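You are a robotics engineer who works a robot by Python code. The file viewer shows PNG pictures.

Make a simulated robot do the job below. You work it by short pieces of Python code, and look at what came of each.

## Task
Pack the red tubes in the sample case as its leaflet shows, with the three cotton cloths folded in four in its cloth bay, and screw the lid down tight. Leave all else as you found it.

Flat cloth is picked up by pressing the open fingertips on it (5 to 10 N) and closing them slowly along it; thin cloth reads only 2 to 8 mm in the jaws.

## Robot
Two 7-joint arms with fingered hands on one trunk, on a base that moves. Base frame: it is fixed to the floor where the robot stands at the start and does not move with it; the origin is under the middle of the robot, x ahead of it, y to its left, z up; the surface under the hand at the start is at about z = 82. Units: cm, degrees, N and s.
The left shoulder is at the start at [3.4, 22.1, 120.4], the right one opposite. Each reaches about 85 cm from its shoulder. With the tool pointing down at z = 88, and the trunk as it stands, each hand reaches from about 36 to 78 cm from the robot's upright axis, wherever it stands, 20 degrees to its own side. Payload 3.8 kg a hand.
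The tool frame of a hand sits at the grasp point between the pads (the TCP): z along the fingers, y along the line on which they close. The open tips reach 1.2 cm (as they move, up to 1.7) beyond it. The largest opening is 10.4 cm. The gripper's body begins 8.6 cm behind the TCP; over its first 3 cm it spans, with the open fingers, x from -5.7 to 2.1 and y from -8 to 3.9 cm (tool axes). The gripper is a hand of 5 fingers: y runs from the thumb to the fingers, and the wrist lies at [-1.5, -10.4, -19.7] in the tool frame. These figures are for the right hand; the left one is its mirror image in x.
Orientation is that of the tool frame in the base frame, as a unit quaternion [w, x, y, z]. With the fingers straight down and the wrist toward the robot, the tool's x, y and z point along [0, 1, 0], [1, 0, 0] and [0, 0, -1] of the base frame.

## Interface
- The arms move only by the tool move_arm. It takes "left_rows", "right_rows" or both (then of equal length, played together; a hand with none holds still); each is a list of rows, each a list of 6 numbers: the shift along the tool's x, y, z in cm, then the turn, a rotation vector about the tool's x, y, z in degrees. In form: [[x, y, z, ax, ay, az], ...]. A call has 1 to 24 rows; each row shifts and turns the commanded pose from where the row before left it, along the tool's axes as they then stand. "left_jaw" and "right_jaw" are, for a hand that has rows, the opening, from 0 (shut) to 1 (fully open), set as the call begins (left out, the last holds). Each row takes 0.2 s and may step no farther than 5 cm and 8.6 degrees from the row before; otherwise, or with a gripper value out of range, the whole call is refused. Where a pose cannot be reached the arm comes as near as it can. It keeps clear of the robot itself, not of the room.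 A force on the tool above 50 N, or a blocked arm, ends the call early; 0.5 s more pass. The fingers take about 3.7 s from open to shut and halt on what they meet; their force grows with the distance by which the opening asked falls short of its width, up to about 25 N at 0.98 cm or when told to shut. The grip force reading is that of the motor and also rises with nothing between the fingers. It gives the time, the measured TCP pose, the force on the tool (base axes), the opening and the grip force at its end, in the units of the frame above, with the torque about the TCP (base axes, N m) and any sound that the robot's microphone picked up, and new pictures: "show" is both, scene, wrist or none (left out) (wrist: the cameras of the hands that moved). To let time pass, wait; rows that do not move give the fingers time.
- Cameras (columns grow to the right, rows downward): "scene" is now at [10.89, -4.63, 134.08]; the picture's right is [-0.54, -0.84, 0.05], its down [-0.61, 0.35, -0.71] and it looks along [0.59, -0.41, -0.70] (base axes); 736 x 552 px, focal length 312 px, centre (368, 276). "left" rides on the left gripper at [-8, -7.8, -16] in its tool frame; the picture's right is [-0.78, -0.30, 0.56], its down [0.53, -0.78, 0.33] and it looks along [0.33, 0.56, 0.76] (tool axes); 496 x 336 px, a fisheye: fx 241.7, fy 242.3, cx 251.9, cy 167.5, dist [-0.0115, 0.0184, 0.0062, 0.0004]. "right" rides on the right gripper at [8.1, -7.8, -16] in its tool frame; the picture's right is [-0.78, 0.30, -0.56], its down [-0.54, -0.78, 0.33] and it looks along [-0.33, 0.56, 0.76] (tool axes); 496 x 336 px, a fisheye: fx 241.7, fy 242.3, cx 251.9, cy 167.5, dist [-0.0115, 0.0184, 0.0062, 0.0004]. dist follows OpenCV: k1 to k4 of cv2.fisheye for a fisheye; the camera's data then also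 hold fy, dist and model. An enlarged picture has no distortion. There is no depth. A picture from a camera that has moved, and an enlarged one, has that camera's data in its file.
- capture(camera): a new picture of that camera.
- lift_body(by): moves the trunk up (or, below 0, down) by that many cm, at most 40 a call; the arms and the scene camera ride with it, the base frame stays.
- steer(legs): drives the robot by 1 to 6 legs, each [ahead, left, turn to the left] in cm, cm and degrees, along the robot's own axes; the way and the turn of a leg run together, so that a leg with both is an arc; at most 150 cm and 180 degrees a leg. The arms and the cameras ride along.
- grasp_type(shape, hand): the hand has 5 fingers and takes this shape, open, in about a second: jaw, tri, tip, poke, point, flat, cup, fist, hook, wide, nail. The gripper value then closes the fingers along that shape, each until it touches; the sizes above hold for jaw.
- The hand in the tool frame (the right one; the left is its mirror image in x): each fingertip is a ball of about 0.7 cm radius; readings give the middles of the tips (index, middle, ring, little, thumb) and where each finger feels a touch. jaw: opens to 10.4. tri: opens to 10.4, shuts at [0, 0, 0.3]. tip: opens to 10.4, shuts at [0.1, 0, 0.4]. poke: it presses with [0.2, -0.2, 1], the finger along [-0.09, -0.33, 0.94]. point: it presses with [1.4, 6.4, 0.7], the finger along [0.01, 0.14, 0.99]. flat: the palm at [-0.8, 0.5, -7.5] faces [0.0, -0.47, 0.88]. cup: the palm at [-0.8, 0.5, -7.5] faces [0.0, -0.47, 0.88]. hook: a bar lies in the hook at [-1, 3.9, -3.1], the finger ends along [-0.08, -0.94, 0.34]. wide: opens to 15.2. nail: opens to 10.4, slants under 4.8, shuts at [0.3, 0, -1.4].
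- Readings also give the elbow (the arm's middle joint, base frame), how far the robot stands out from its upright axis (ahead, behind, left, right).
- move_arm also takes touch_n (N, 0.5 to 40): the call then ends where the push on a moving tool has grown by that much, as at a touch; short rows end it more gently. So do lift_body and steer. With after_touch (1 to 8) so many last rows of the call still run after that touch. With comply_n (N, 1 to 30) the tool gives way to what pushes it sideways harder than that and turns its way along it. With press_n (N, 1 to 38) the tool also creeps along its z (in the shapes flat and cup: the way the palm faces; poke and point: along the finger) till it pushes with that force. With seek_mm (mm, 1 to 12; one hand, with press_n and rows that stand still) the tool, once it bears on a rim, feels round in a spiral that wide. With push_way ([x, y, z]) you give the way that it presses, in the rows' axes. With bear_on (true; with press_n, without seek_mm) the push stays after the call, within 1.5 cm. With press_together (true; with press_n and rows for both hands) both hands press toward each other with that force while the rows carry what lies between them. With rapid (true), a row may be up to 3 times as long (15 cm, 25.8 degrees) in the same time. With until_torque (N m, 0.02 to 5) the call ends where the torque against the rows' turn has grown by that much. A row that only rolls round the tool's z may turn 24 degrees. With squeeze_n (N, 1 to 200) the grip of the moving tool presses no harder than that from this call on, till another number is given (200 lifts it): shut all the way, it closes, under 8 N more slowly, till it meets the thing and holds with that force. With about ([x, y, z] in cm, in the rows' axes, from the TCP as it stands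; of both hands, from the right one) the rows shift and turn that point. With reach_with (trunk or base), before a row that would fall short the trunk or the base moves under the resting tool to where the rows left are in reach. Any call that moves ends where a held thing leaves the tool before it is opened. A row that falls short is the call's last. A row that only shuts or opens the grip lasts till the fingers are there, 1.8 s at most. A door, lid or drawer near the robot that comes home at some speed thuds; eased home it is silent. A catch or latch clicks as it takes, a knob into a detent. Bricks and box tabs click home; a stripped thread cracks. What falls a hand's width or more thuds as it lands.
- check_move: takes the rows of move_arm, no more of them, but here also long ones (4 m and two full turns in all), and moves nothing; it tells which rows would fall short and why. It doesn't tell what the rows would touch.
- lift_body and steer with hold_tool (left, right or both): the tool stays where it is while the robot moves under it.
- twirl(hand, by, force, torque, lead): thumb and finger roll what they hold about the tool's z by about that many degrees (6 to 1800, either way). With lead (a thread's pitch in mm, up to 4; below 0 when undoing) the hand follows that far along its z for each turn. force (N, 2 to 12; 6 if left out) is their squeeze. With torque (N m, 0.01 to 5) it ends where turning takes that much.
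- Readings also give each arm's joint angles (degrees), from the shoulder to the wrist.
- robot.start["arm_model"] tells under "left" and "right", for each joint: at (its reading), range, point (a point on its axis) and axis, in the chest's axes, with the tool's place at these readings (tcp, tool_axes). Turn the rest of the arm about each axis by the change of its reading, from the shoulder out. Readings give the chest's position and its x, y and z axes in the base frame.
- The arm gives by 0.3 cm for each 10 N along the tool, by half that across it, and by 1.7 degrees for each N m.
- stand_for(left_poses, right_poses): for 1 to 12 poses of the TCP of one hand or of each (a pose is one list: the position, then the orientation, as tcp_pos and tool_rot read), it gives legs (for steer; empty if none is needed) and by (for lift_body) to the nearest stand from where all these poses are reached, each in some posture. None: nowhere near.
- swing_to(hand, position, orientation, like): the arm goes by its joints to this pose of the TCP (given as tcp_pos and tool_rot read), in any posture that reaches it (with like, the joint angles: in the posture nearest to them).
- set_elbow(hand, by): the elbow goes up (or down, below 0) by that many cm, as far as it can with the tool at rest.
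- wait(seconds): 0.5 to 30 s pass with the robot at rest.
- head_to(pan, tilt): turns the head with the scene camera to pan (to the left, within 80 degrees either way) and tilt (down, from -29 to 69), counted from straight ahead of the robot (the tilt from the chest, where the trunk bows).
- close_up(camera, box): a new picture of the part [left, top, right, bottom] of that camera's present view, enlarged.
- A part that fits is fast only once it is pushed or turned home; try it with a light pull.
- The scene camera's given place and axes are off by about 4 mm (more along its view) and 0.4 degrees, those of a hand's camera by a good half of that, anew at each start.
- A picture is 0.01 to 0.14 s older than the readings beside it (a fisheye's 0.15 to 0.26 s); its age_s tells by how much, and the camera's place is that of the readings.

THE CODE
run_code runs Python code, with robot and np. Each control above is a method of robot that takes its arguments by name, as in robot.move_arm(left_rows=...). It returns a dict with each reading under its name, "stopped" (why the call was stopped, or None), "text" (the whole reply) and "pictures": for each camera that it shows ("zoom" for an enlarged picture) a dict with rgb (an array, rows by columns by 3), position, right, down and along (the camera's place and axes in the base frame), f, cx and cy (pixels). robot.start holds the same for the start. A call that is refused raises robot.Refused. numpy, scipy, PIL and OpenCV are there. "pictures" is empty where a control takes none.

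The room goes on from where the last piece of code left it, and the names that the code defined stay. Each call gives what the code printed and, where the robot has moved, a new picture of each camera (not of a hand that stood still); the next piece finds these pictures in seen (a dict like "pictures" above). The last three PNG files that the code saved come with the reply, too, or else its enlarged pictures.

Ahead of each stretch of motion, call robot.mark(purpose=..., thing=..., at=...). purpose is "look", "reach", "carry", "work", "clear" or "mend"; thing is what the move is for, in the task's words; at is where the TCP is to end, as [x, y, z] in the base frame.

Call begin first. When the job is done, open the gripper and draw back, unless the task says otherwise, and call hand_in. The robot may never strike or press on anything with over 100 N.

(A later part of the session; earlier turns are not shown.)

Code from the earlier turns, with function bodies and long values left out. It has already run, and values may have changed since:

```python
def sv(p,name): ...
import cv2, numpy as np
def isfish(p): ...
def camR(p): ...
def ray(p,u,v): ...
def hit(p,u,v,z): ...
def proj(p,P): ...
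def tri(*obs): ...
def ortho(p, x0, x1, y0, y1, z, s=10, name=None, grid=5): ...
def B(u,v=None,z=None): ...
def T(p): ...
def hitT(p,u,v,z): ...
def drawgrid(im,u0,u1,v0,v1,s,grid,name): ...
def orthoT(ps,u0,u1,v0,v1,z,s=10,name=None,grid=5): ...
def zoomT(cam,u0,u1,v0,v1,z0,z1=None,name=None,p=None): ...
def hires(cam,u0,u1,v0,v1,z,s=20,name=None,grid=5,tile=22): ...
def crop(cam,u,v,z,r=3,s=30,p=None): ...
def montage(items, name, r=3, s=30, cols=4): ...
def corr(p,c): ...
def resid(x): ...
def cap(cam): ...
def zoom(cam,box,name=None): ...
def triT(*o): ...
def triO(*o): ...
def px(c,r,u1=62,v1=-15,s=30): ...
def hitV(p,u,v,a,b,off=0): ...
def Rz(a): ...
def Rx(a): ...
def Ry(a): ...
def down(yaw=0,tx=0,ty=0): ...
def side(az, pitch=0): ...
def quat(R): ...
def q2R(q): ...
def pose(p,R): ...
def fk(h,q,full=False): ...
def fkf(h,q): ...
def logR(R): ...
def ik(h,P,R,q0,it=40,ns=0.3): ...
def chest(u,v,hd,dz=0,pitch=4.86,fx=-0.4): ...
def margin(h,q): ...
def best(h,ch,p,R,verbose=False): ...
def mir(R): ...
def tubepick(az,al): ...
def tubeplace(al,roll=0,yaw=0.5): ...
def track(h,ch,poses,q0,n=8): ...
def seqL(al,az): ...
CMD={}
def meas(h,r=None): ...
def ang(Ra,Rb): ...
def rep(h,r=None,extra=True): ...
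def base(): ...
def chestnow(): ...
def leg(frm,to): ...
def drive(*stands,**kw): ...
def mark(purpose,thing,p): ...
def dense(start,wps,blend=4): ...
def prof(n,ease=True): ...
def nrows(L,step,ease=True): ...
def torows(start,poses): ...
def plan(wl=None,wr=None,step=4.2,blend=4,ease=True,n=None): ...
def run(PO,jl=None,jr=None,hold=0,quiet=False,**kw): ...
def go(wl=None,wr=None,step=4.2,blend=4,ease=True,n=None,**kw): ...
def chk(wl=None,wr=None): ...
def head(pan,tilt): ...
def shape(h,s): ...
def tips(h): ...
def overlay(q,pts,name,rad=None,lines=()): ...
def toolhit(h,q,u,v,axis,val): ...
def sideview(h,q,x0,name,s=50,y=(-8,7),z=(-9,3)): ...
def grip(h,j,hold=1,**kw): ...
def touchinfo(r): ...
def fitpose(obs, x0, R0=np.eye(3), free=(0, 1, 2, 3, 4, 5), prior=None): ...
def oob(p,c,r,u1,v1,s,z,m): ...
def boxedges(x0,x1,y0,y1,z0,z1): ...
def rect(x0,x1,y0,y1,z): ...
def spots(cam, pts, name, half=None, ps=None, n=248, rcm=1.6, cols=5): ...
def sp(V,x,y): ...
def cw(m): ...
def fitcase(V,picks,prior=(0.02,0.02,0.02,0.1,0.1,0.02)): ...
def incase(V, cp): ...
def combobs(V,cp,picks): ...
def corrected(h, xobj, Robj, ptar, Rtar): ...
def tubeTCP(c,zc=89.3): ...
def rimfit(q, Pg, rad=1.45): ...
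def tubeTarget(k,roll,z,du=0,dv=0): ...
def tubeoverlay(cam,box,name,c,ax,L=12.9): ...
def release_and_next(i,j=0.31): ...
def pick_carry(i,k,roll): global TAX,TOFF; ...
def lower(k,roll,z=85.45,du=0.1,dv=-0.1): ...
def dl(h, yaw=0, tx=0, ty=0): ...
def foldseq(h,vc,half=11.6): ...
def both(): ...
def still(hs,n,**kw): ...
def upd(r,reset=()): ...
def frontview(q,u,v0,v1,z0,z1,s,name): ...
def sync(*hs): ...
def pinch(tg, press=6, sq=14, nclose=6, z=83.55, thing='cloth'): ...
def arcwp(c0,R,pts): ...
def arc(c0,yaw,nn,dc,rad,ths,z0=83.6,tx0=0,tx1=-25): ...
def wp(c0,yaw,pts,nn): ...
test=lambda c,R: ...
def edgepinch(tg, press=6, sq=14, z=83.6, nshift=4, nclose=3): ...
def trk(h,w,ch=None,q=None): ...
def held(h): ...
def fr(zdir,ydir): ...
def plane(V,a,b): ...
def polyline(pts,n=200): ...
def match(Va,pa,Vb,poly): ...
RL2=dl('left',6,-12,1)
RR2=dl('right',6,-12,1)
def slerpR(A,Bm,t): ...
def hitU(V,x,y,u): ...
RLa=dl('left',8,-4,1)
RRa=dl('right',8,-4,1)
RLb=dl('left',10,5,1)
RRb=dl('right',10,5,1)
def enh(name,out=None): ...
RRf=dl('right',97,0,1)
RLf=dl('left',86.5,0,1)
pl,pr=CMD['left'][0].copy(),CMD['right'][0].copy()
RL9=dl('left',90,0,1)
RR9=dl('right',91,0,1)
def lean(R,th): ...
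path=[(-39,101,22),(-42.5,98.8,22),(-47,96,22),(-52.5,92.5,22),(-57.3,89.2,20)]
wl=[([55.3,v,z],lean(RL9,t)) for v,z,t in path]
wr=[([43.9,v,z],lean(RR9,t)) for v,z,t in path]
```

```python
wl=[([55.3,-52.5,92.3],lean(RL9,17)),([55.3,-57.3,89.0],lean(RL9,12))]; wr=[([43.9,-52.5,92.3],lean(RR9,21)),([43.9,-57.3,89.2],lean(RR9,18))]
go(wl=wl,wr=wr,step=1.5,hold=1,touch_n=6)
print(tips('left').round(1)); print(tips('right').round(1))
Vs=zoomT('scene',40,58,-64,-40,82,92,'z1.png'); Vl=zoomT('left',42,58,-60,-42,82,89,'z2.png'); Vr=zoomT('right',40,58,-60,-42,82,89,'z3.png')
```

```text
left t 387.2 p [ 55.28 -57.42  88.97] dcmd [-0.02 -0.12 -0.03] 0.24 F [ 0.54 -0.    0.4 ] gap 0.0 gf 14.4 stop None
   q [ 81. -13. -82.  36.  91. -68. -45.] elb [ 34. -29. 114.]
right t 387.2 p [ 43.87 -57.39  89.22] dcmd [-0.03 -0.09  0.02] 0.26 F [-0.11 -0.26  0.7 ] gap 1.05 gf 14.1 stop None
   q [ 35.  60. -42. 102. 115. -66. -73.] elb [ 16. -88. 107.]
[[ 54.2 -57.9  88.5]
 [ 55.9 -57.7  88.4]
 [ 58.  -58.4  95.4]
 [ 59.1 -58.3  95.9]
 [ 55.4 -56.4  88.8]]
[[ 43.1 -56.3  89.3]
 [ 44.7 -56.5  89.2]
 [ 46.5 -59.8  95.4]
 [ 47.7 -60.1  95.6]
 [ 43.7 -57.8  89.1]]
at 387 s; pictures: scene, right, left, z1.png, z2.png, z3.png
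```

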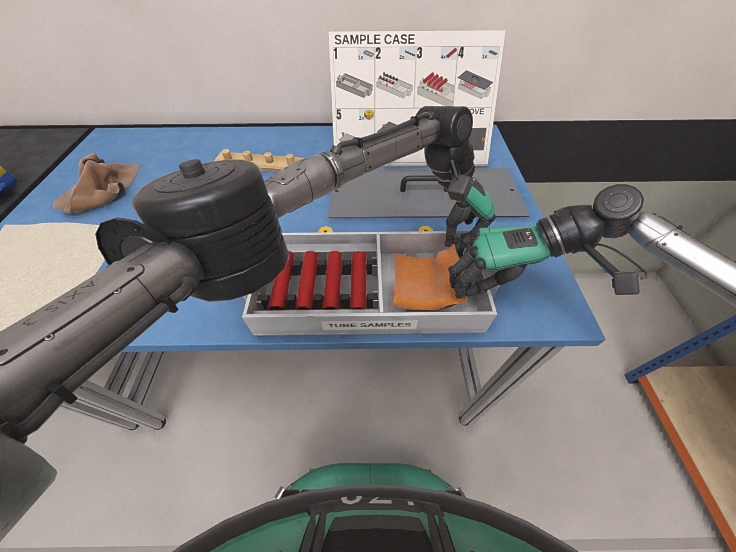

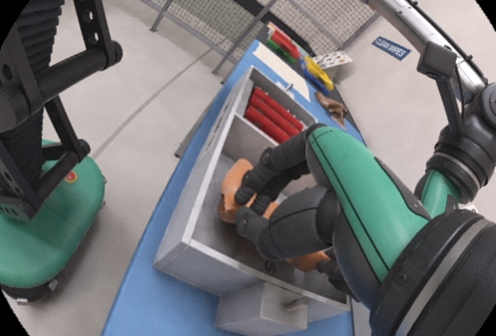

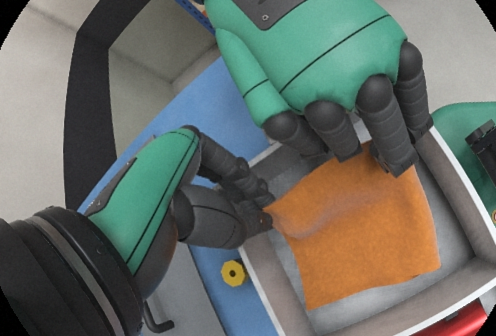

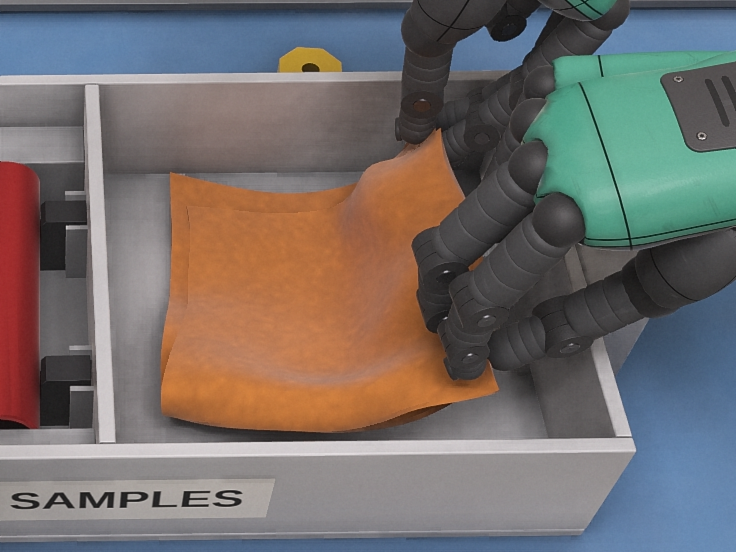

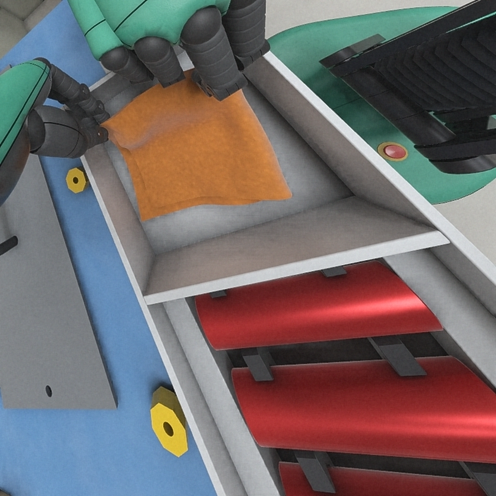

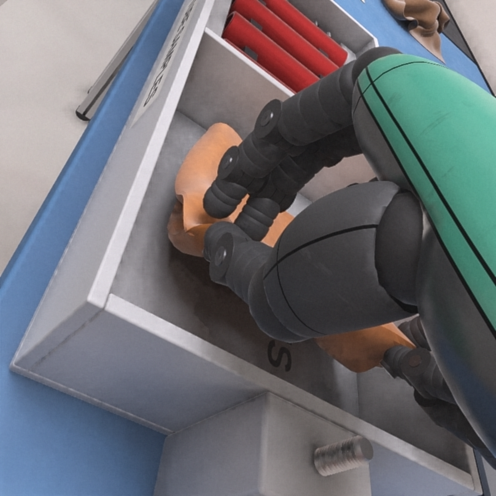

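```python
go(wl=[([55.3,-57.5,88.2],lean(RL9,12))],wr=[([43.9,-57.4,88.5],lean(RR9,16))],step=0.6,quiet=True,touch_n=5)
mark('clear','orange cotton cloth',[43.5,-57,97])
still(['left','right'],3,jl=0.2,jr=0.2,quiet=True)
go(wl=[([55.3,-57.8,92],lean(RL9,10)),([58,-42,100],dl('left',70))],wr=[([43.9,-57.8,92.3],lean(RR9,12)),([45,-62,100],dl('right',70))],step=3,hold=1)
Vs=zoomT('scene',40,58,-64,-40,82,90,'z1.png'); Vr=zoomT('right',40,58,-60,-42,82,89,'z3.png')
```

```text
left t 393.7 p [ 57.97 -42.15 100.02] dcmd [-0.03 -0.15  0.02] 0.17 F [ 0.41 -0.48  0.3 ] gap 2.27 gf 0.1 stop None
   q [ 85.  29. -77.  82.  93. -62. -21.] elb [ 33.  -8. 116.]
right t 393.7 p [ 44.92 -62.1  100.  ] dcmd [-0.08 -0.1   0.  ] 0.16 F [-0.2   0.24  0.3 ] gap 2.05 gf 0.1 stop None
   q [ 50.  71. -41. 117. 100. -69. -33.] elb [ 16. -91. 114.]
at 394 s; pictures: scene, right, left, z1.png, z3.png
```

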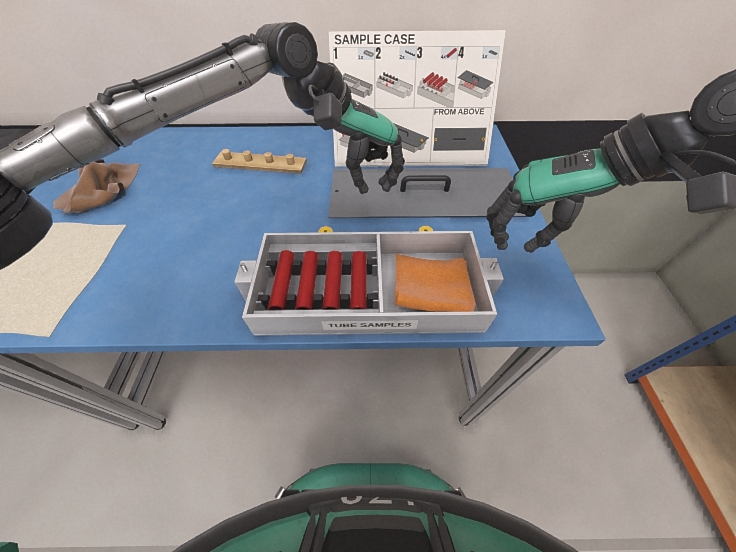

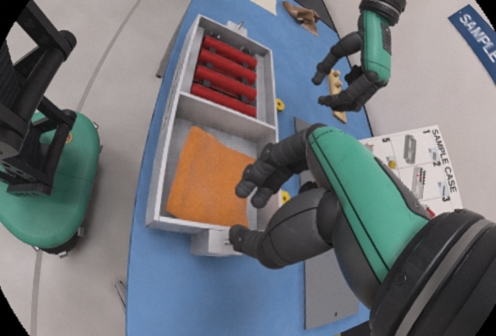

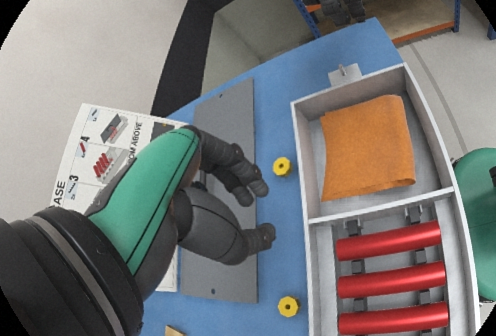

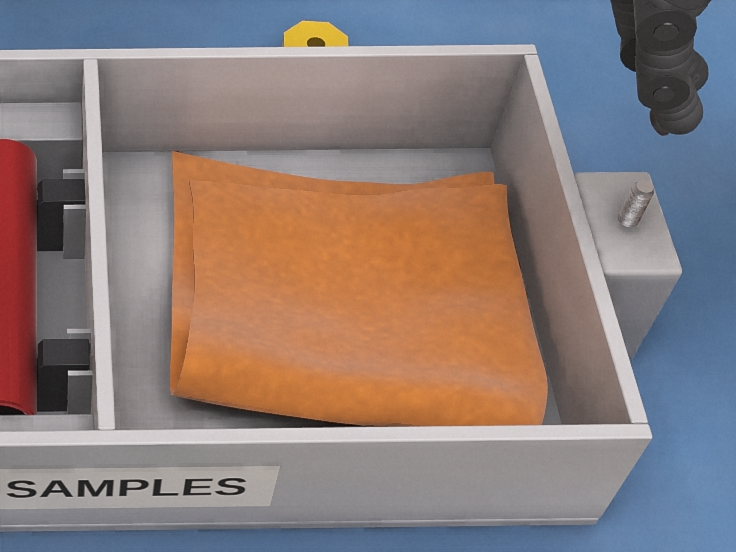

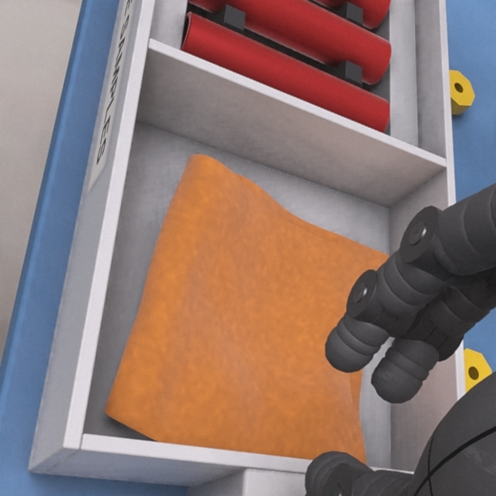

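```python
Vl=zoomT('left',41,58,-62,-44,82,86,'z2.png'); Vl2=zoomT('left',42,58,-50,-43,82,85,'z3.png')
Vs=zoomT('scene',68,98,18,42,82,88,'z1.png')
```

```text
at 394 s; pictures: z2.png, z3.png, z1.png
```

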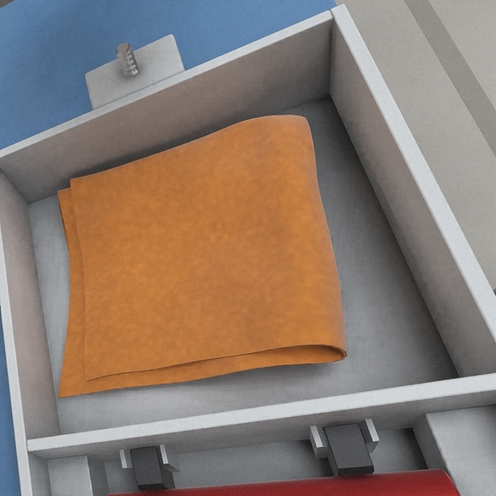

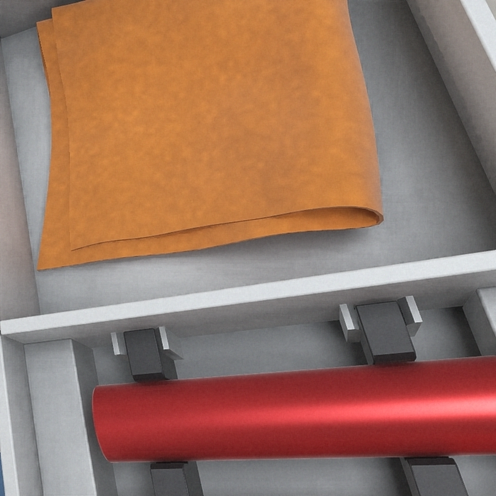

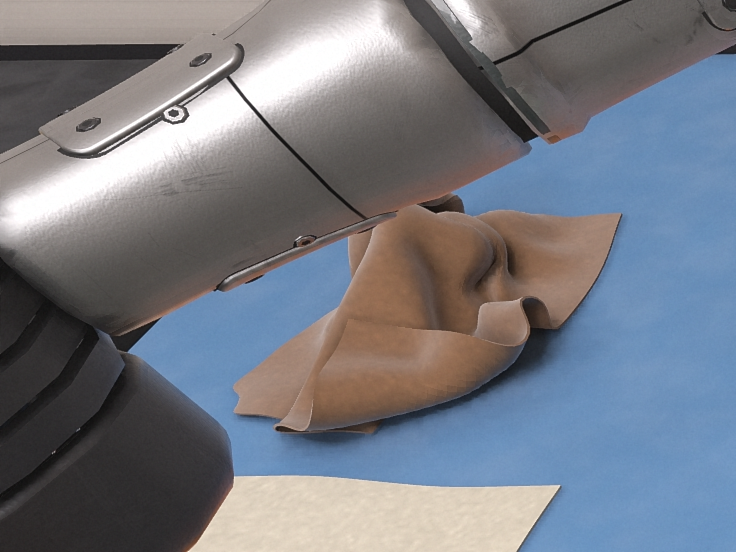

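```python
Vs=zoomT('scene',40,58,-64,-40,82,90,'z1.png')
Vr=zoomT('right',40,58,-60,-42,82,89)
for n,a,b in [('A',(190,181),(84,380)),('BL',(173,151),(60,397)),('crest end',(171,392),(346,356)),('fold far top',(507,184),(70,180)),('fold far inner',(493,172),(58,192))]: print(n,triT((Vs,*a),(Vl,*b)))
# plane-sweep stereo on the cloth texture
def sweep(Va,Vb,u0,u1,v0,v1,zs,s=8,win=21):
    U=u1-(np.arange(int((u1-u0)*s))+.5)/s; Vv=v1-(np.arange(int((v1-v0)*s))+.5)/s; sc=[]
    ga=[cv2.GaussianBlur(q['rgb'].astype(np.float32).mean(2),(0,0),1.5) for q in (Va,Vb)]
    for z in zs:
        P=np.stack(np.broadcast_arrays(U[:,None],Vv[None],z),-1); I=[]
        for q,g in zip((Va,Vb),ga):
            uv=proj(q,B(P)).astype(np.float32)-.5; im=cv2.remap(g,uv[...,0],uv[...,1],cv2.INTER_LINEAR); I.append(im-cv2.GaussianBlur(im,(0,0),3))
        f=lambda x: cv2.boxFilter(x,-1,(win,win)); sc.append(f(I[0]*I[1])/np.sqrt(f(I[0]**2)*f(I[1]**2)+1e-6))
    sc=np.array(sc); return zs[sc.argmax(0)],sc.max(0),U,Vv
Z,S,U_,V_=sweep(Vs,Vl,41,57,-61,-46,np.arange(82,87,0.1))
np.set_printoptions(linewidth=200)
print(V_[8::12].round(1)); 
for i in range(8,len(U_),12): print(round(U_[i],1),np.where(S[i,8::12]>0.3,Z[i,8::12],0).round(1))
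```

```text
A (array([ 55.87, -47.56,  83.  ]), array([0.08, 0.08]))
BL (array([ 57.41, -46.81,  83.18]), array([0.16, 0.16]))
crest end (array([ 43.8 , -45.93,  85.05]), array([0.08, 0.08]))
fold far top (array([ 54.47, -60.79,  84.32]), array([0.15, 0.15]))
fold far inner (array([ 55.45, -60.47,  83.95]), array([0.15, 0.15]))
[-47.1 -48.6 -50.1 -51.6 -53.1 -54.6 -56.1 -57.6 -59.1 -60.6]
55.9 [82.  83.3 83.2 83.2 83.1 83.2 83.1 83.1 83.1 83.1]
54.4 [82.  82.3 83.6 83.5 83.3 83.2 83.2 83.1 83.1 84.1]
52.9 [82.1 82.5 86.4  0.   0.   0.   0.   0.  84.2 83.8]
51.4 [82.3 82.4  0.   0.   0.   0.   0.   0.  84.2 83.6]
49.9 [82.6 82.8  0.   0.   0.   0.   0.  83.9 84.1 83.5]
48.4 [83.3 83.5  0.   0.   0.   0.   0.   0.  84.1 83.5]
46.9 [84.4 83.6  0.   0.   0.   0.   0.   0.  84.1 83.5]
45.4 [85.3  0.   0.   0.   0.  82.   0.   0.  84.2 83.8]
43.9 [ 0.  86.2 83.7 83.7 83.7  0.  83.5 83.4 83.5 84.2]
42.4 [ 0.  84.1  0.  83.7 83.7 84.  84.3 84.7 84.7  0. ]
at 394 s; pictures: z1.png
```

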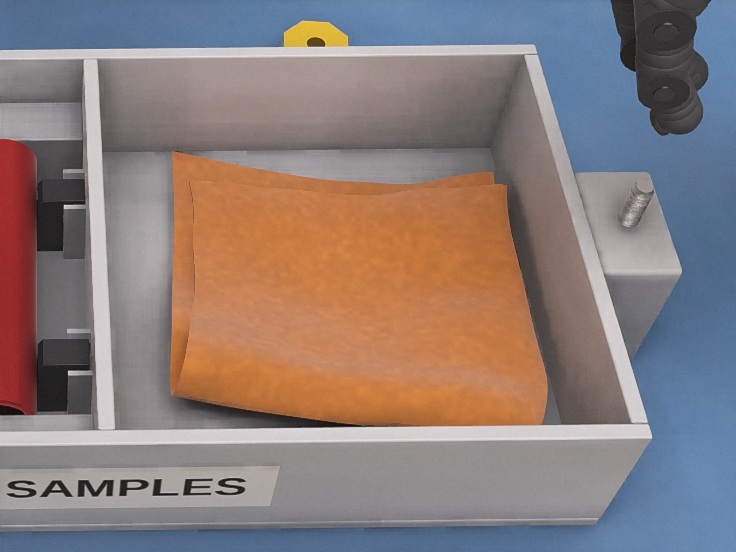

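```python
mark('reach','cream cotton cloth',[64,18,83.3])
drive((7.5,14,0))
hires('scene',36,98,-4,48,82.2,13,'top_now.png')
```

```text
base [ 7.81 13.57 -1.4 ] stop None
at 397 s; pictures: scene, right, left, top_now.png
```

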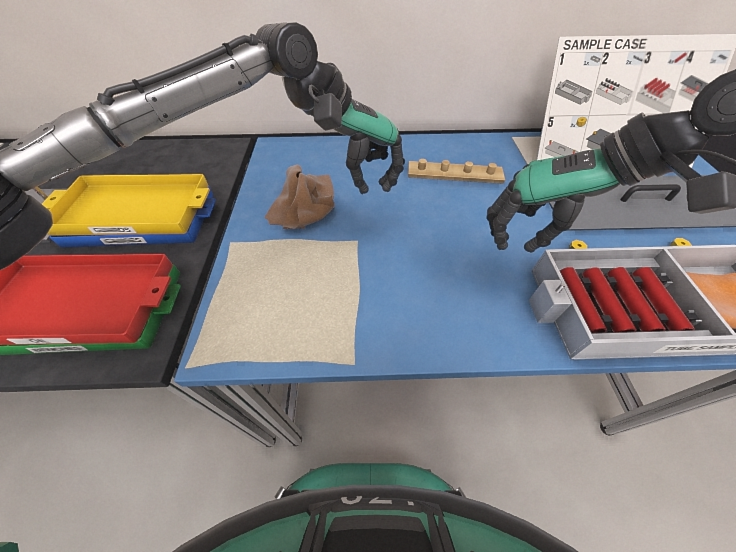

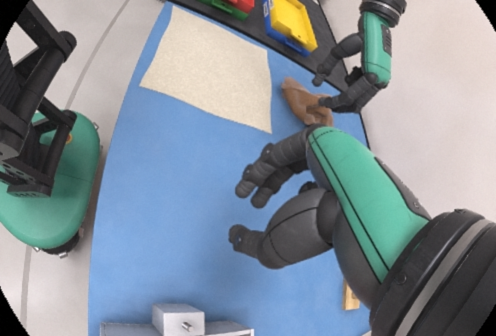

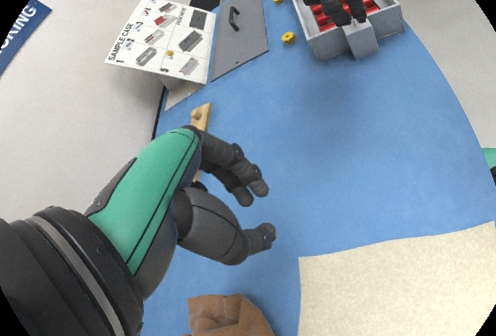

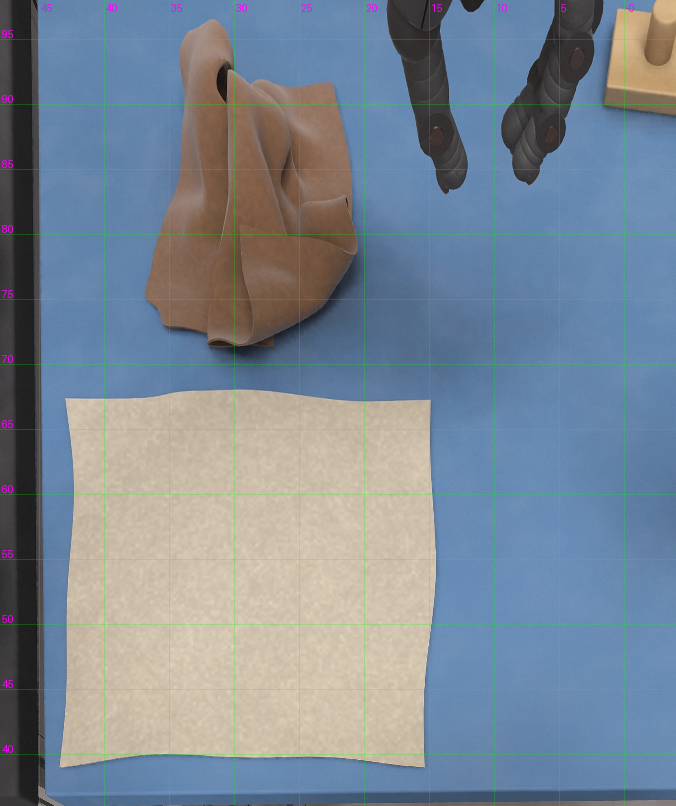

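```python
RL=dl('left',6,0,1); RR=dl('right',6,0,1)
wl=[([63,33,94],dl('left',25,0,1)),([64.15,40.1,87],RL),([64.15,40.1,85],RL)]
wr=[([60,9,94],dl('right',25,0,1)),([64.05,17.7,87],RR),([64.05,17.7,85],RR)]
chk(wl,wr); trk('left',wl); trk('right',wr)
mark('reach','cream cotton cloth',[64.05,17.7,83.3])
go(wl=wl,wr=wr,step=4,jl=0.27,jr=0.27,quiet=True)
pinch({'left':(64.15,40.1,RL),'right':(64.05,17.7,RR)})
print(held('left'),held('right'))
Vs=zoomT('scene',56,70,12,45,82,86,'z1.png')
```

```text
every row is in reach
left fingertips at the last pose, as now bent (base frame): [[75.7, 11.9, 84.5], [76.5, 13.5, 84.5], [75.1, 16.1, 90.4], [75.6, 17.2, 91.1], [72.9, 14.4, 84.6]]
right fingertips at the last pose, as now bent (base frame): [[68.0, -6.8, 84.6], [67.5, -8.5, 84.6], [64.8, -9.5, 90.5], [64.3, -10.5, 91.2], [64.3, -6.7, 84.7]]
left [63 33 94] margin 40.3 err 0.0 elbow z 114.7 [ 72.  61. -73. 104.  67. -54.  22.]
left [64.2 40.1 87. ] margin 40.5 err 0.0 elbow z 112.3 [ 61.  63. -70.  99.  51. -50.  40.]
left [64.2 40.1 85. ] margin 45.1 err 0.0 elbow z 110.9 [ 56.  61. -67.  97.  49. -49.  39.]
right [60  9 94] margin 26.3 err 0.0 elbow z 107.6 [ 62.  35. -63. 105.  45. -72.  36.]
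right [64.  17.7 87. ] margin 36.0 err 0.0 elbow z 106.0 [ 64.  13. -73.  82.  28. -73.  60.]
right [64.  17.7 85. ] margin 35.8 err 0.0 elbow z 105.7 [ 63.  13. -75.  80.  27. -70.  61.]
left t 402.0 p [64.19 40.2  83.1 ] dcmd [0. 0. 0.] 0.0 F [-0.72 -0.07  5.8 ] gap 2.9 gf 0.0 stop None
   q [ 68.  61. -85.  95.  49. -43.  45.] elb [ 27.  59. 113.]
right t 402.0 p [64.07 17.88 83.12] dcmd [0. 0. 0.] 0.0 F [ 0.37 -0.39  5.9 ] gap 2.77 gf 0.1 stop None
   q [ 56.  10. -68.  78.  20. -70.  56.] elb [ 34. -12. 103.]
left t 405.3 p [64.23 40.11 83.2 ] dcmd [0. 0. 0.] 0.0 F [-0.17 -2.01  5.3 ] gap 0.0 gf 13.8 stop None
   q [ 68.  61. -84.  95.  49. -43.  45.] elb [ 27.  60. 113.]
right t 405.3 p [64.   18.04 83.27] dcmd [0. 0. 0.] 0.0 F [0.09 1.65 6.6 ] gap 0.0 gf 13.9 stop None
   q [ 56.  10. -68.  78.  20. -70.  56.] elb [ 34. -12. 103.]
left [[-0.85, 0.26, 0.38], [0.77, 0.32, 0.42]] [-0.15, -0.99, 0.33]
right [[0.71, 0.44, 0.61], [-0.79, 0.5, 0.38]] [-0.07, -0.92, 0.42]
1.28 1.39
at 405 s; pictures: scene, right, left, z1.png
```

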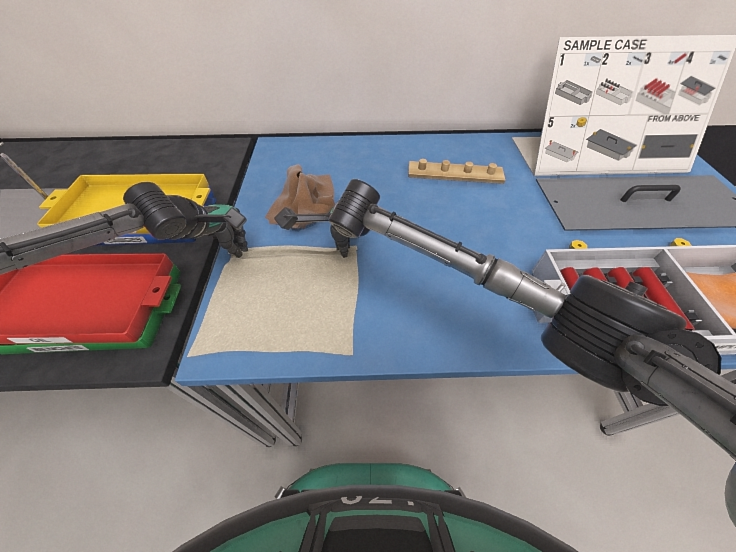

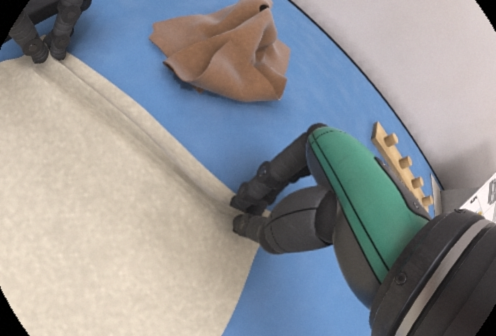

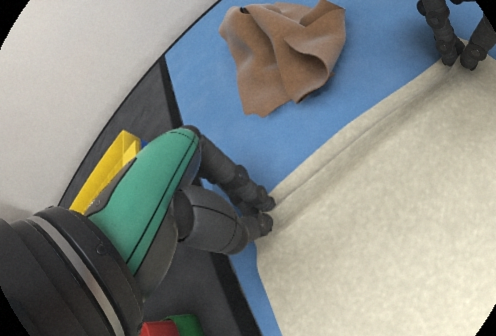

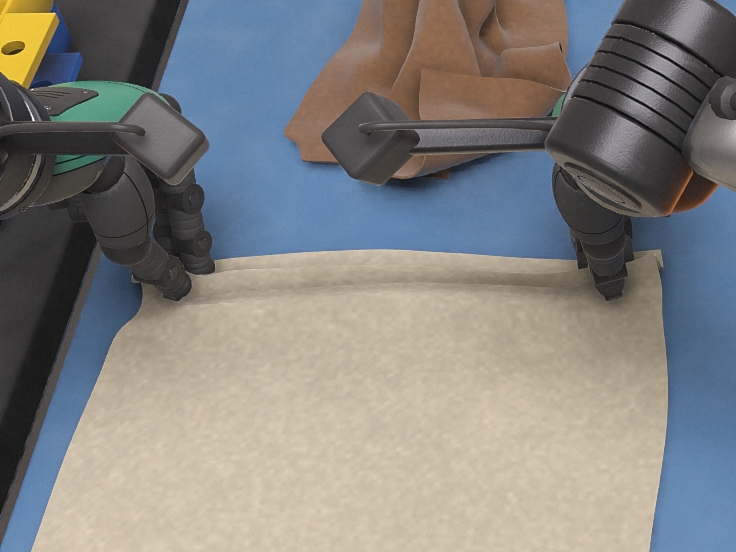

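```python
sync('left','right'); pl,pr=CMD['left'][0].copy(),CMD['right'][0].copy()
vc=11; hw=10.95
mark('work','cream cotton cloth',[50.8,vc-hw,91.8])
wl=[(pl+[0,-0.05,5],RL),([66.5,(pl[1]+vc+hw)/2+2,100],RL2),([70,vc+hw,109],RL2)]
wr=[(pr+[0,0.05,5],RR),([66.5,(pl[1]+vc+hw)/2+2-2*hw,100],RR2),([70,vc-hw,109],RR2)]
go(wl=wl,wr=wr,step=3,hold=3)
print(held('left'),held('right'))
Vs=zoomT('scene',64,76,-6,28,82,112,'z1.png')
```

```text
left t 408.9 p [ 70.02  21.96 108.54] dcmd [ 0.02  0.01 -0.46] 0.38 F [ 0.41 -0.48  0.3 ] gap 0.0 gf 13.7 stop None
   q [ 90.  39. -75.  97.  49. -72.  55.] elb [ 37.  51. 119.]
right t 408.9 p [ 70.08   0.03 108.69] dcmd [ 0.08 -0.02 -0.31] 0.64 F [-0.15  0.37  0.5 ] gap 0.0 gf 13.8 stop None
   q [ 70.  34. -48.  97.  39. -80.  39.] elb [ 35. -24. 112.]
1.28 1.39
at 409 s; pictures: scene, right, left, z1.png
```

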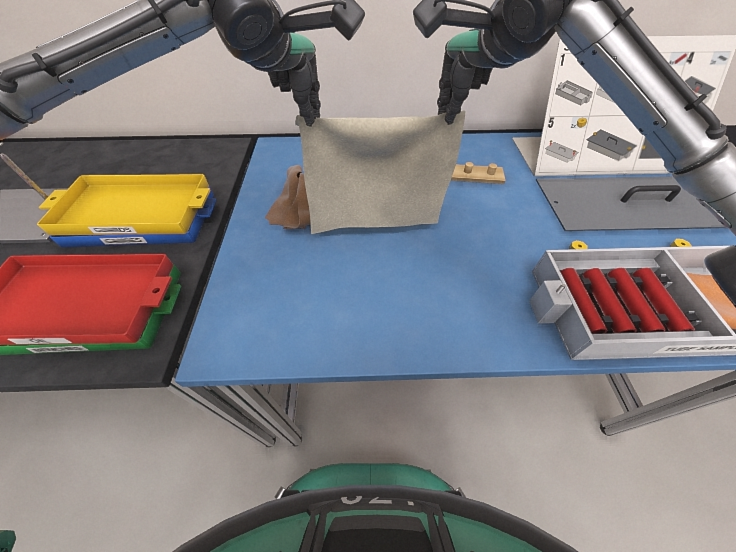

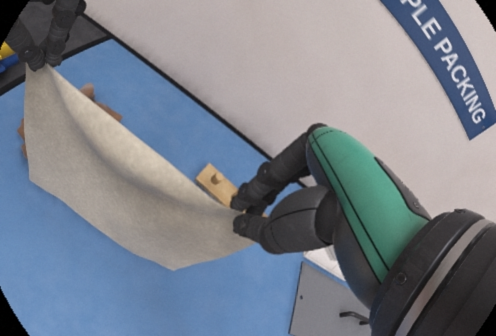

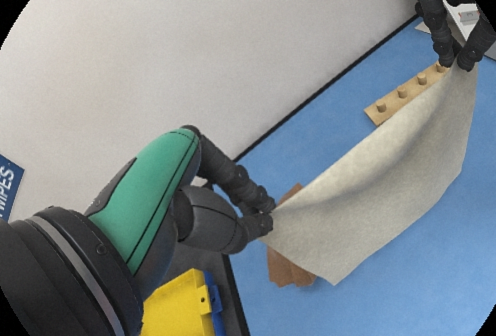

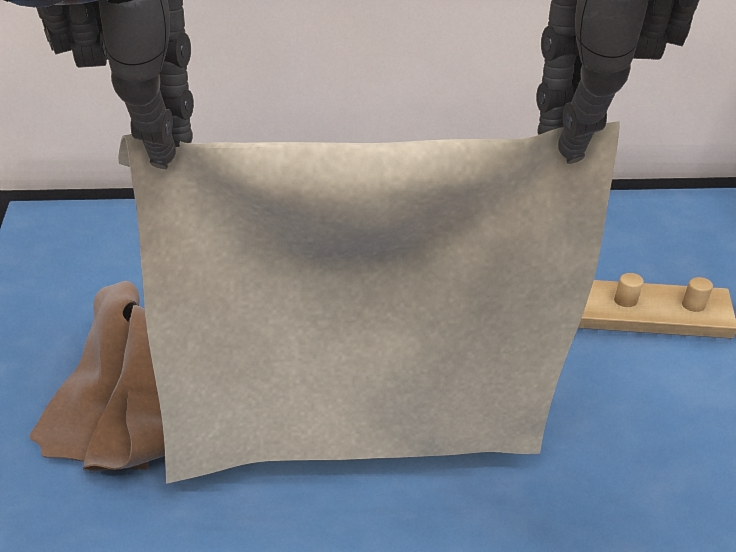

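```python
pts=[(68.0,105.8,RL2,RR2),(61,103.0,RLa,RRa),(50.5,91.8,RLb,RRb)]
wl=[([u,vc+hw,z],a) for u,z,a,b in pts]; wr=[([u,vc-hw,z],b) for u,z,a,b in pts]
trk('left',wl); trk('right',wr)
go(wl=wl,wr=wr,step=1.8,hold=1)
hires('scene',46,76,-8,30,82.2,16,'top_now.png')
Vl=zoomT('left',56,72,-5,10,82,83,'z2.png'); Vr=zoomT('right',56,72,12,27,82,83,'z3.png')
```

```text
left [ 68.   22.  105.8] margin 41.0 err 0.0 elbow z 117.6 [ 86.  42. -76. 103.  45. -71.  59.]
left [ 61.  22. 103.] margin 30.4 err 0.0 elbow z 117.4 [ 86.  46. -77. 114.  52. -76.  62.]
left [50.5 22.  91.8] margin 16.8 err 0.0 elbow z 113.6 [ 75.  52. -84. 127.  44. -76.  70.]
right [ 68.    0.1 105.8] margin 36.2 err 0.0 elbow z 111.6 [ 72.  41. -57. 103.  42. -74.  46.]
right [ 61.    0.1 103. ] margin 30.1 err 0.0 elbow z 112.7 [ 75.  49. -65. 114.  51. -77.  51.]
right [50.5  0.1 91.8] margin 16.0 err 0.0 elbow z 112.5 [ 66.  58. -75. 128.  45. -73.  61.]
left t 416.2 p [50.45 22.02 91.36] dcmd [-0.05  0.07 -0.44] 0.13 F [ 0.33 -0.84  0.5 ] gap 0.0 gf 14.3 stop None
   q [ 74.  52. -84. 127.  44. -76.  70.] elb [ 31.  56. 113.]
right t 416.2 p [50.53  0.02 91.56] dcmd [ 0.03 -0.03 -0.24] 0.66 F [0.   0.54 0.2 ] gap 0.0 gf 14.2 stop None
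   q [ 45.  52. -53. 128.  40. -82.  52.] elb [ 25. -30. 106.]
at 416 s; pictures: scene, right, left, top_now.png, z2.png, z3.png
```

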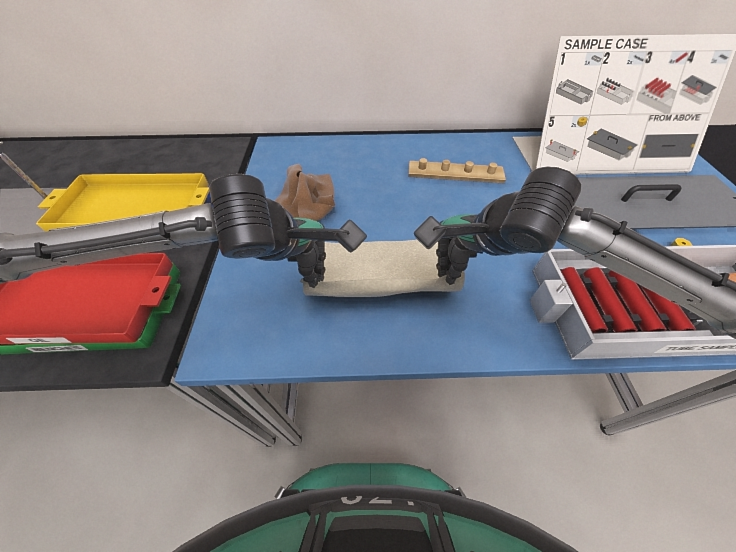

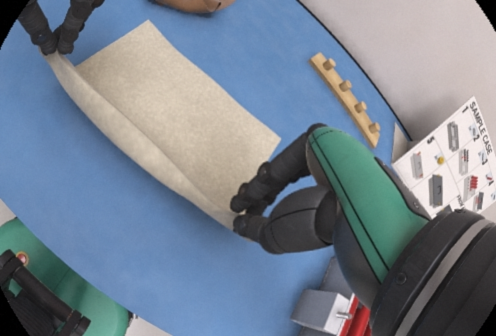

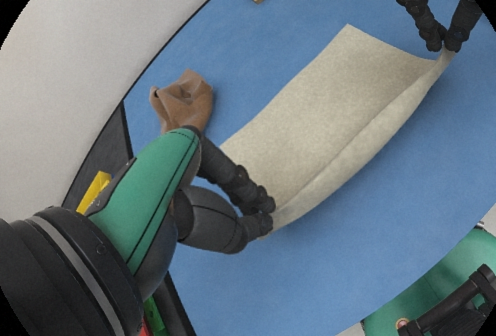

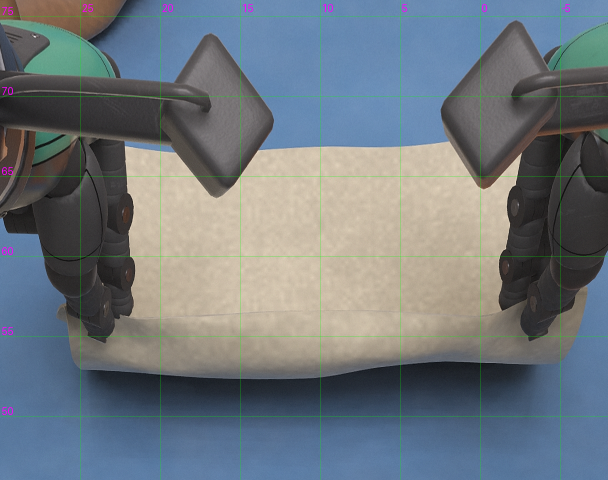

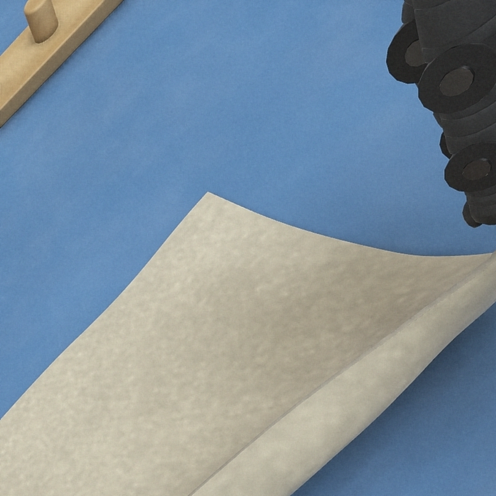

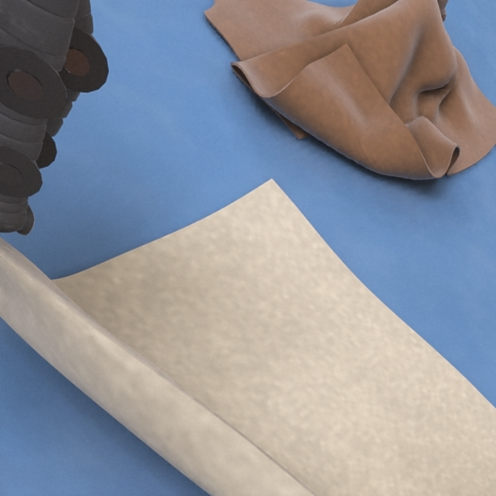

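```python
BR=hitT(Vl,208,192,82.15); BL=hitT(Vr,272,179,82.15); print(BR.round(1),BL.round(1))
dv=(BR[1]+BL[1])/2-vc; du=(BL[0]-BR[0])/2*hw/14; print(dv,du)
RLc=dl('left',8,-3,1); RLd=dl('left',6,-10,1); RRc=dl('right',8,-3,1); RRd=dl('right',6,-10,1)
pts=[(55,90.2,RLc,RRc,.4),(58.7,86.7,RLd,RRd,.8),(60.7,84.2,RLd,RRd,1)]
wl=[([u+du*k,vc+hw+dv*k,z+0.1],a) for u,z,a,b,k in pts]; wr=[([u-du*k,vc-hw+dv*k,z],b) for u,z,a,b,k in pts]
mark('work','cream cotton cloth',wr[-1][0])
go(wl=wl,wr=wr,step=1.5,hold=1)
hires('scene',48,72,-6,28,82.2,18,'top_now.png')
Vl=zoomT('left',58,68,4,18,82,84,'z2.png')
```

```text
[67.3 -2.3 82.2] [67.  25.4 82.2]
0.5230703149803855 -0.11081553701333004
left t 419.0 p [60.51 22.52 83.91] dcmd [-0.08  0.05 -0.39] 0.37 F [ 0.41 -1.56  0.8 ] gap 0.0 gf 13.7 stop None
   q [ 66.  46. -88. 109.  18. -60.  78.] elb [ 32.  54. 109.]
right t 419.0 p [60.83  0.46 83.86] dcmd [ 0.02 -0.11 -0.34] 0.43 F [-0.41  1.56  1.1 ] gap 0.0 gf 13.9 stop None
   q [ 40.  43. -58. 108.  16. -60.  56.] elb [ 25. -27. 102.]
at 419 s; pictures: scene, right, left, top_now.png, z2.png
```

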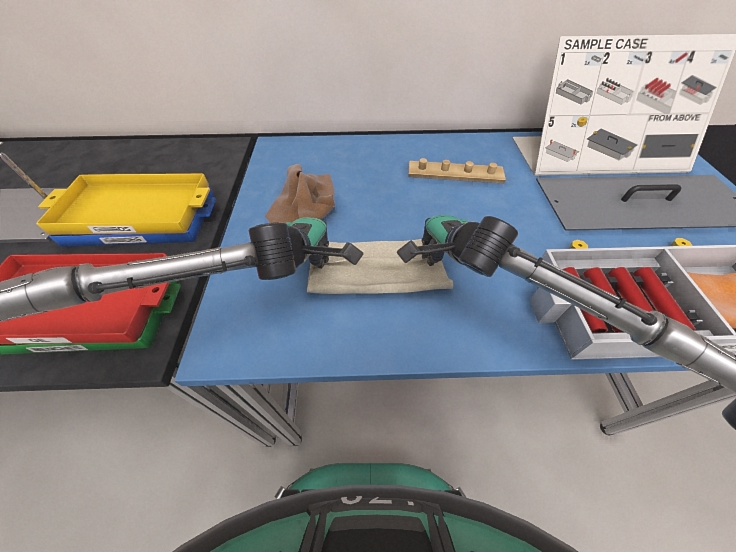

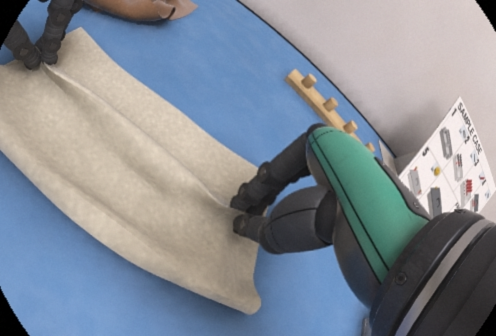

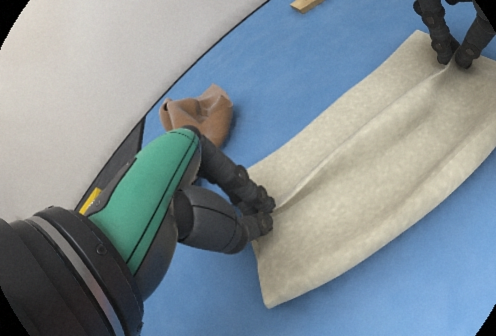

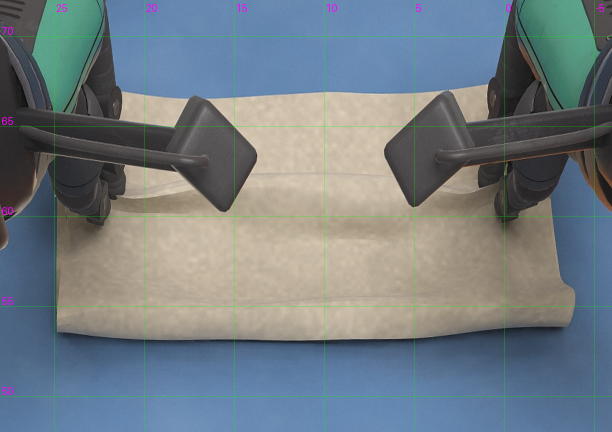

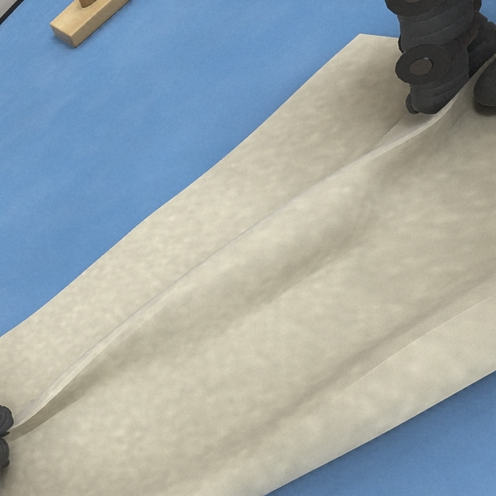

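```python
RLe=dl('left',6,-28,1); RRe=dl('right',6,-28,1)
pl,pr=CMD['left'][0].copy(),CMD['right'][0].copy()
wl=[([61.3,pl[1]-0.1,87.6],RLe)]; wr=[([61.5,pr[1]+0.1,87.5],RRe)]
chk(wl,wr); trk('left',wl); trk('right',wr)
mark('mend','cream cotton cloth',wr[-1][0])
go(wl=wl,wr=wr,step=1.0,hold=2)
hires('scene',48,72,-6,28,82.2,18,'top_now.png')
Vl=zoomT('left',58,68,2,20,82,88,'z2.png'); Vr=zoomT('right',58,68,2,22,82,88,'z3.png')
```

```text
every row is in reach
left fingertips at the last pose, as now bent (base frame): [[65.1, -2.9, 86.9], [66.0, -1.4, 86.9], [63.3, 2.0, 92.7], [63.6, 3.2, 93.0], [64.5, -1.6, 86.4]]
right fingertips at the last pose, as now bent (base frame): [[58.1, -21.7, 86.9], [57.7, -23.3, 87.0], [53.3, -23.9, 92.8], [52.7, -25.0, 93.1], [56.7, -22.3, 86.4]]
left [61.3 22.4 87.6] margin 28.8 err 0.0 elbow z 105.2 [ 49.  48. -76. 115. -10. -60.  83.]
right [61.5  0.7 87.5] margin 29.2 err 0.0 elbow z 101.1 [ 31.  46. -54. 115.  -9. -52.  67.]
left t 421.9 p [61.22 22.42 87.17] dcmd [-0.08  0.05 -0.43] 0.49 F [ 0.61 -0.72  0.2 ] gap 0.0 gf 13.9 stop None
   q [ 60.  49. -89. 115.  -9. -62.  91.] elb [ 30.  55. 108.]
right t 421.9 p [61.53  0.56 87.23] dcmd [ 0.03 -0.11 -0.27] 0.34 F [-0.37  0.39  1.  ] gap 0.0 gf 14.0 stop None
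   q [ 32.  46. -56. 114. -10. -52.  69.] elb [ 22. -28. 102.]
at 422 s; pictures: scene, right, left, top_now.png, z2.png, z3.png
```

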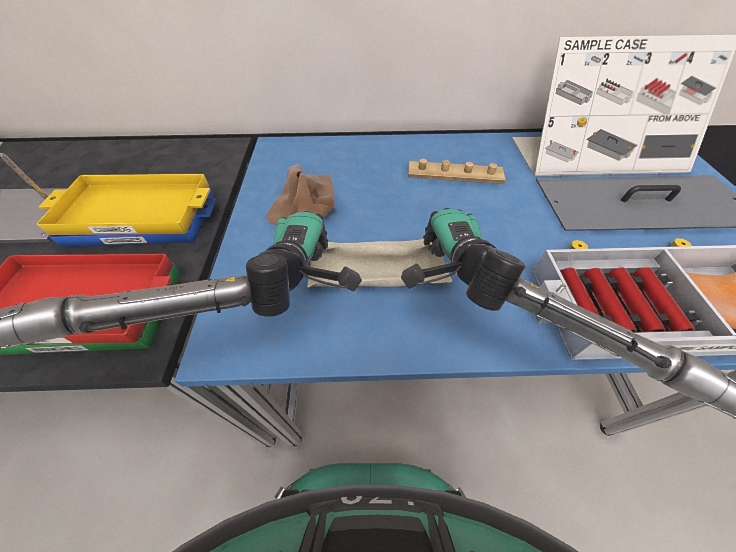

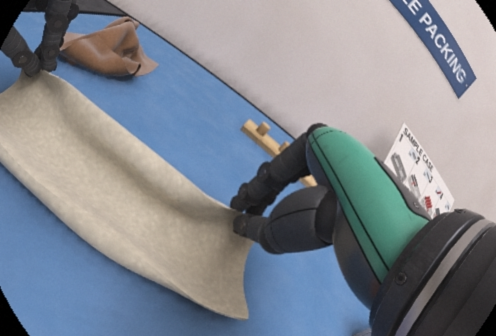

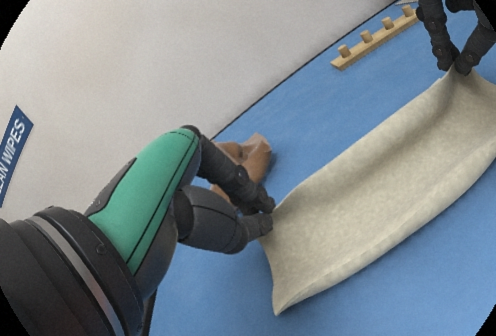

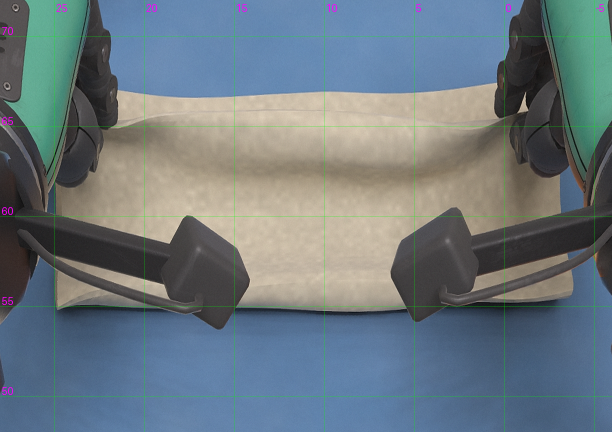

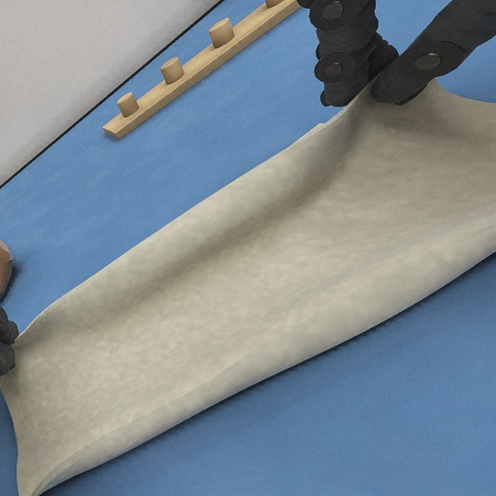

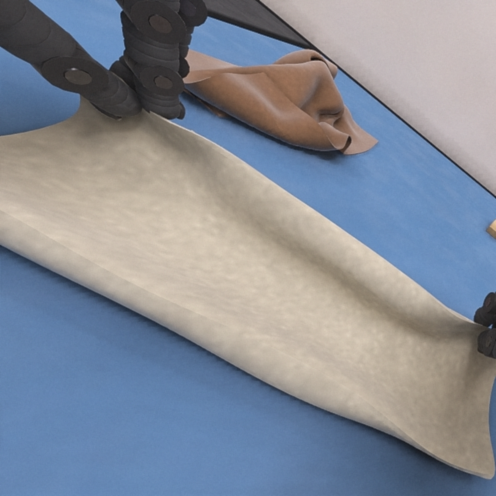

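```python
RL=dl('left',5,0,1); RR=dl('right',5,0,1)
vl,vr=CMD['left'][0][1],CMD['right'][0][1]
wl=[([57.3,vl,87.6],RLd),([60.4,vl,84.0],RL)]; wr=[([57.5,vr,87.5],RRd),([60.6,vr,84.0],RR)]
mark('work','cream cotton cloth',wr[-1][0])
go(wl=wl,wr=wr,step=1.2,blend=1.5,quiet=True)
still(['left','right'],3,press_n=3)
Vs=zoomT('scene',50,70,-5,28,82,86,'z1.png')
def spread(sh=1.2,press=3,j=0.27,hs=('left','right')):
    PO={}
    for h in hs:
        p,R=CMD[h]; y=R[:,1]*np.array([1,1,0]); y/=np.linalg.norm(y)
        PO[h]=[(p+y*sh*min(1,(k+1)/5),R) for k in range(6)]
    return run(PO,**{('jl' if h=='left' else 'jr'):j for h in hs},press_n=press)
r=spread(); both()
hires('scene',48,72,-6,28,82.2,18,'top_now.png')
```

```text
left t 426.2 p [60.27 22.4  83.57] dcmd [0. 0. 0.] 0.0 F [ 0.46 -1.43  2.1 ] gap 0.0 gf 13.8 stop None
   q [ 68.  42. -87. 104.  33. -63.  70.] elb [ 33.  53. 110.]
right t 426.2 p [60.59  0.54 83.68] dcmd [0. 0. 0.] 0.0 F [-0.35  1.69  1.8 ] gap 0.0 gf 13.4 stop None
   q [ 45.  40. -58. 103.  27. -68.  50.] elb [ 28. -26. 103.]
left t 427.9 p [61.52 22.27 83.33] dcmd [0. 0. 0.] 0.0 F [ 0.48 -0.13  0.8 ] gap 2.7 gf 0.0 stop None
   q [ 68.  41. -86. 100.  33. -62.  68.] elb [ 34.  52. 110.]
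right t 427.9 p [61.79  0.63 83.39] dcmd [0. 0. 0.] 0.0 F [-0.04  0.09  1.1 ] gap 3.05 gf 0.1 stop None
   q [ 46.  38. -58. 100.  28. -67.  49.] elb [ 28. -25. 103.]
left [[-0.87, 2.05, 0.4], [0.85, 2.09, 0.38]] [0.03, -2.23, 0.28] None
right [[0.87, 2.07, 0.33], [-0.88, 2.13, 0.37]] [0.01, -2.26, 0.36] None
at 428 s; pictures: scene, right, left, z1.png, top_now.png
```

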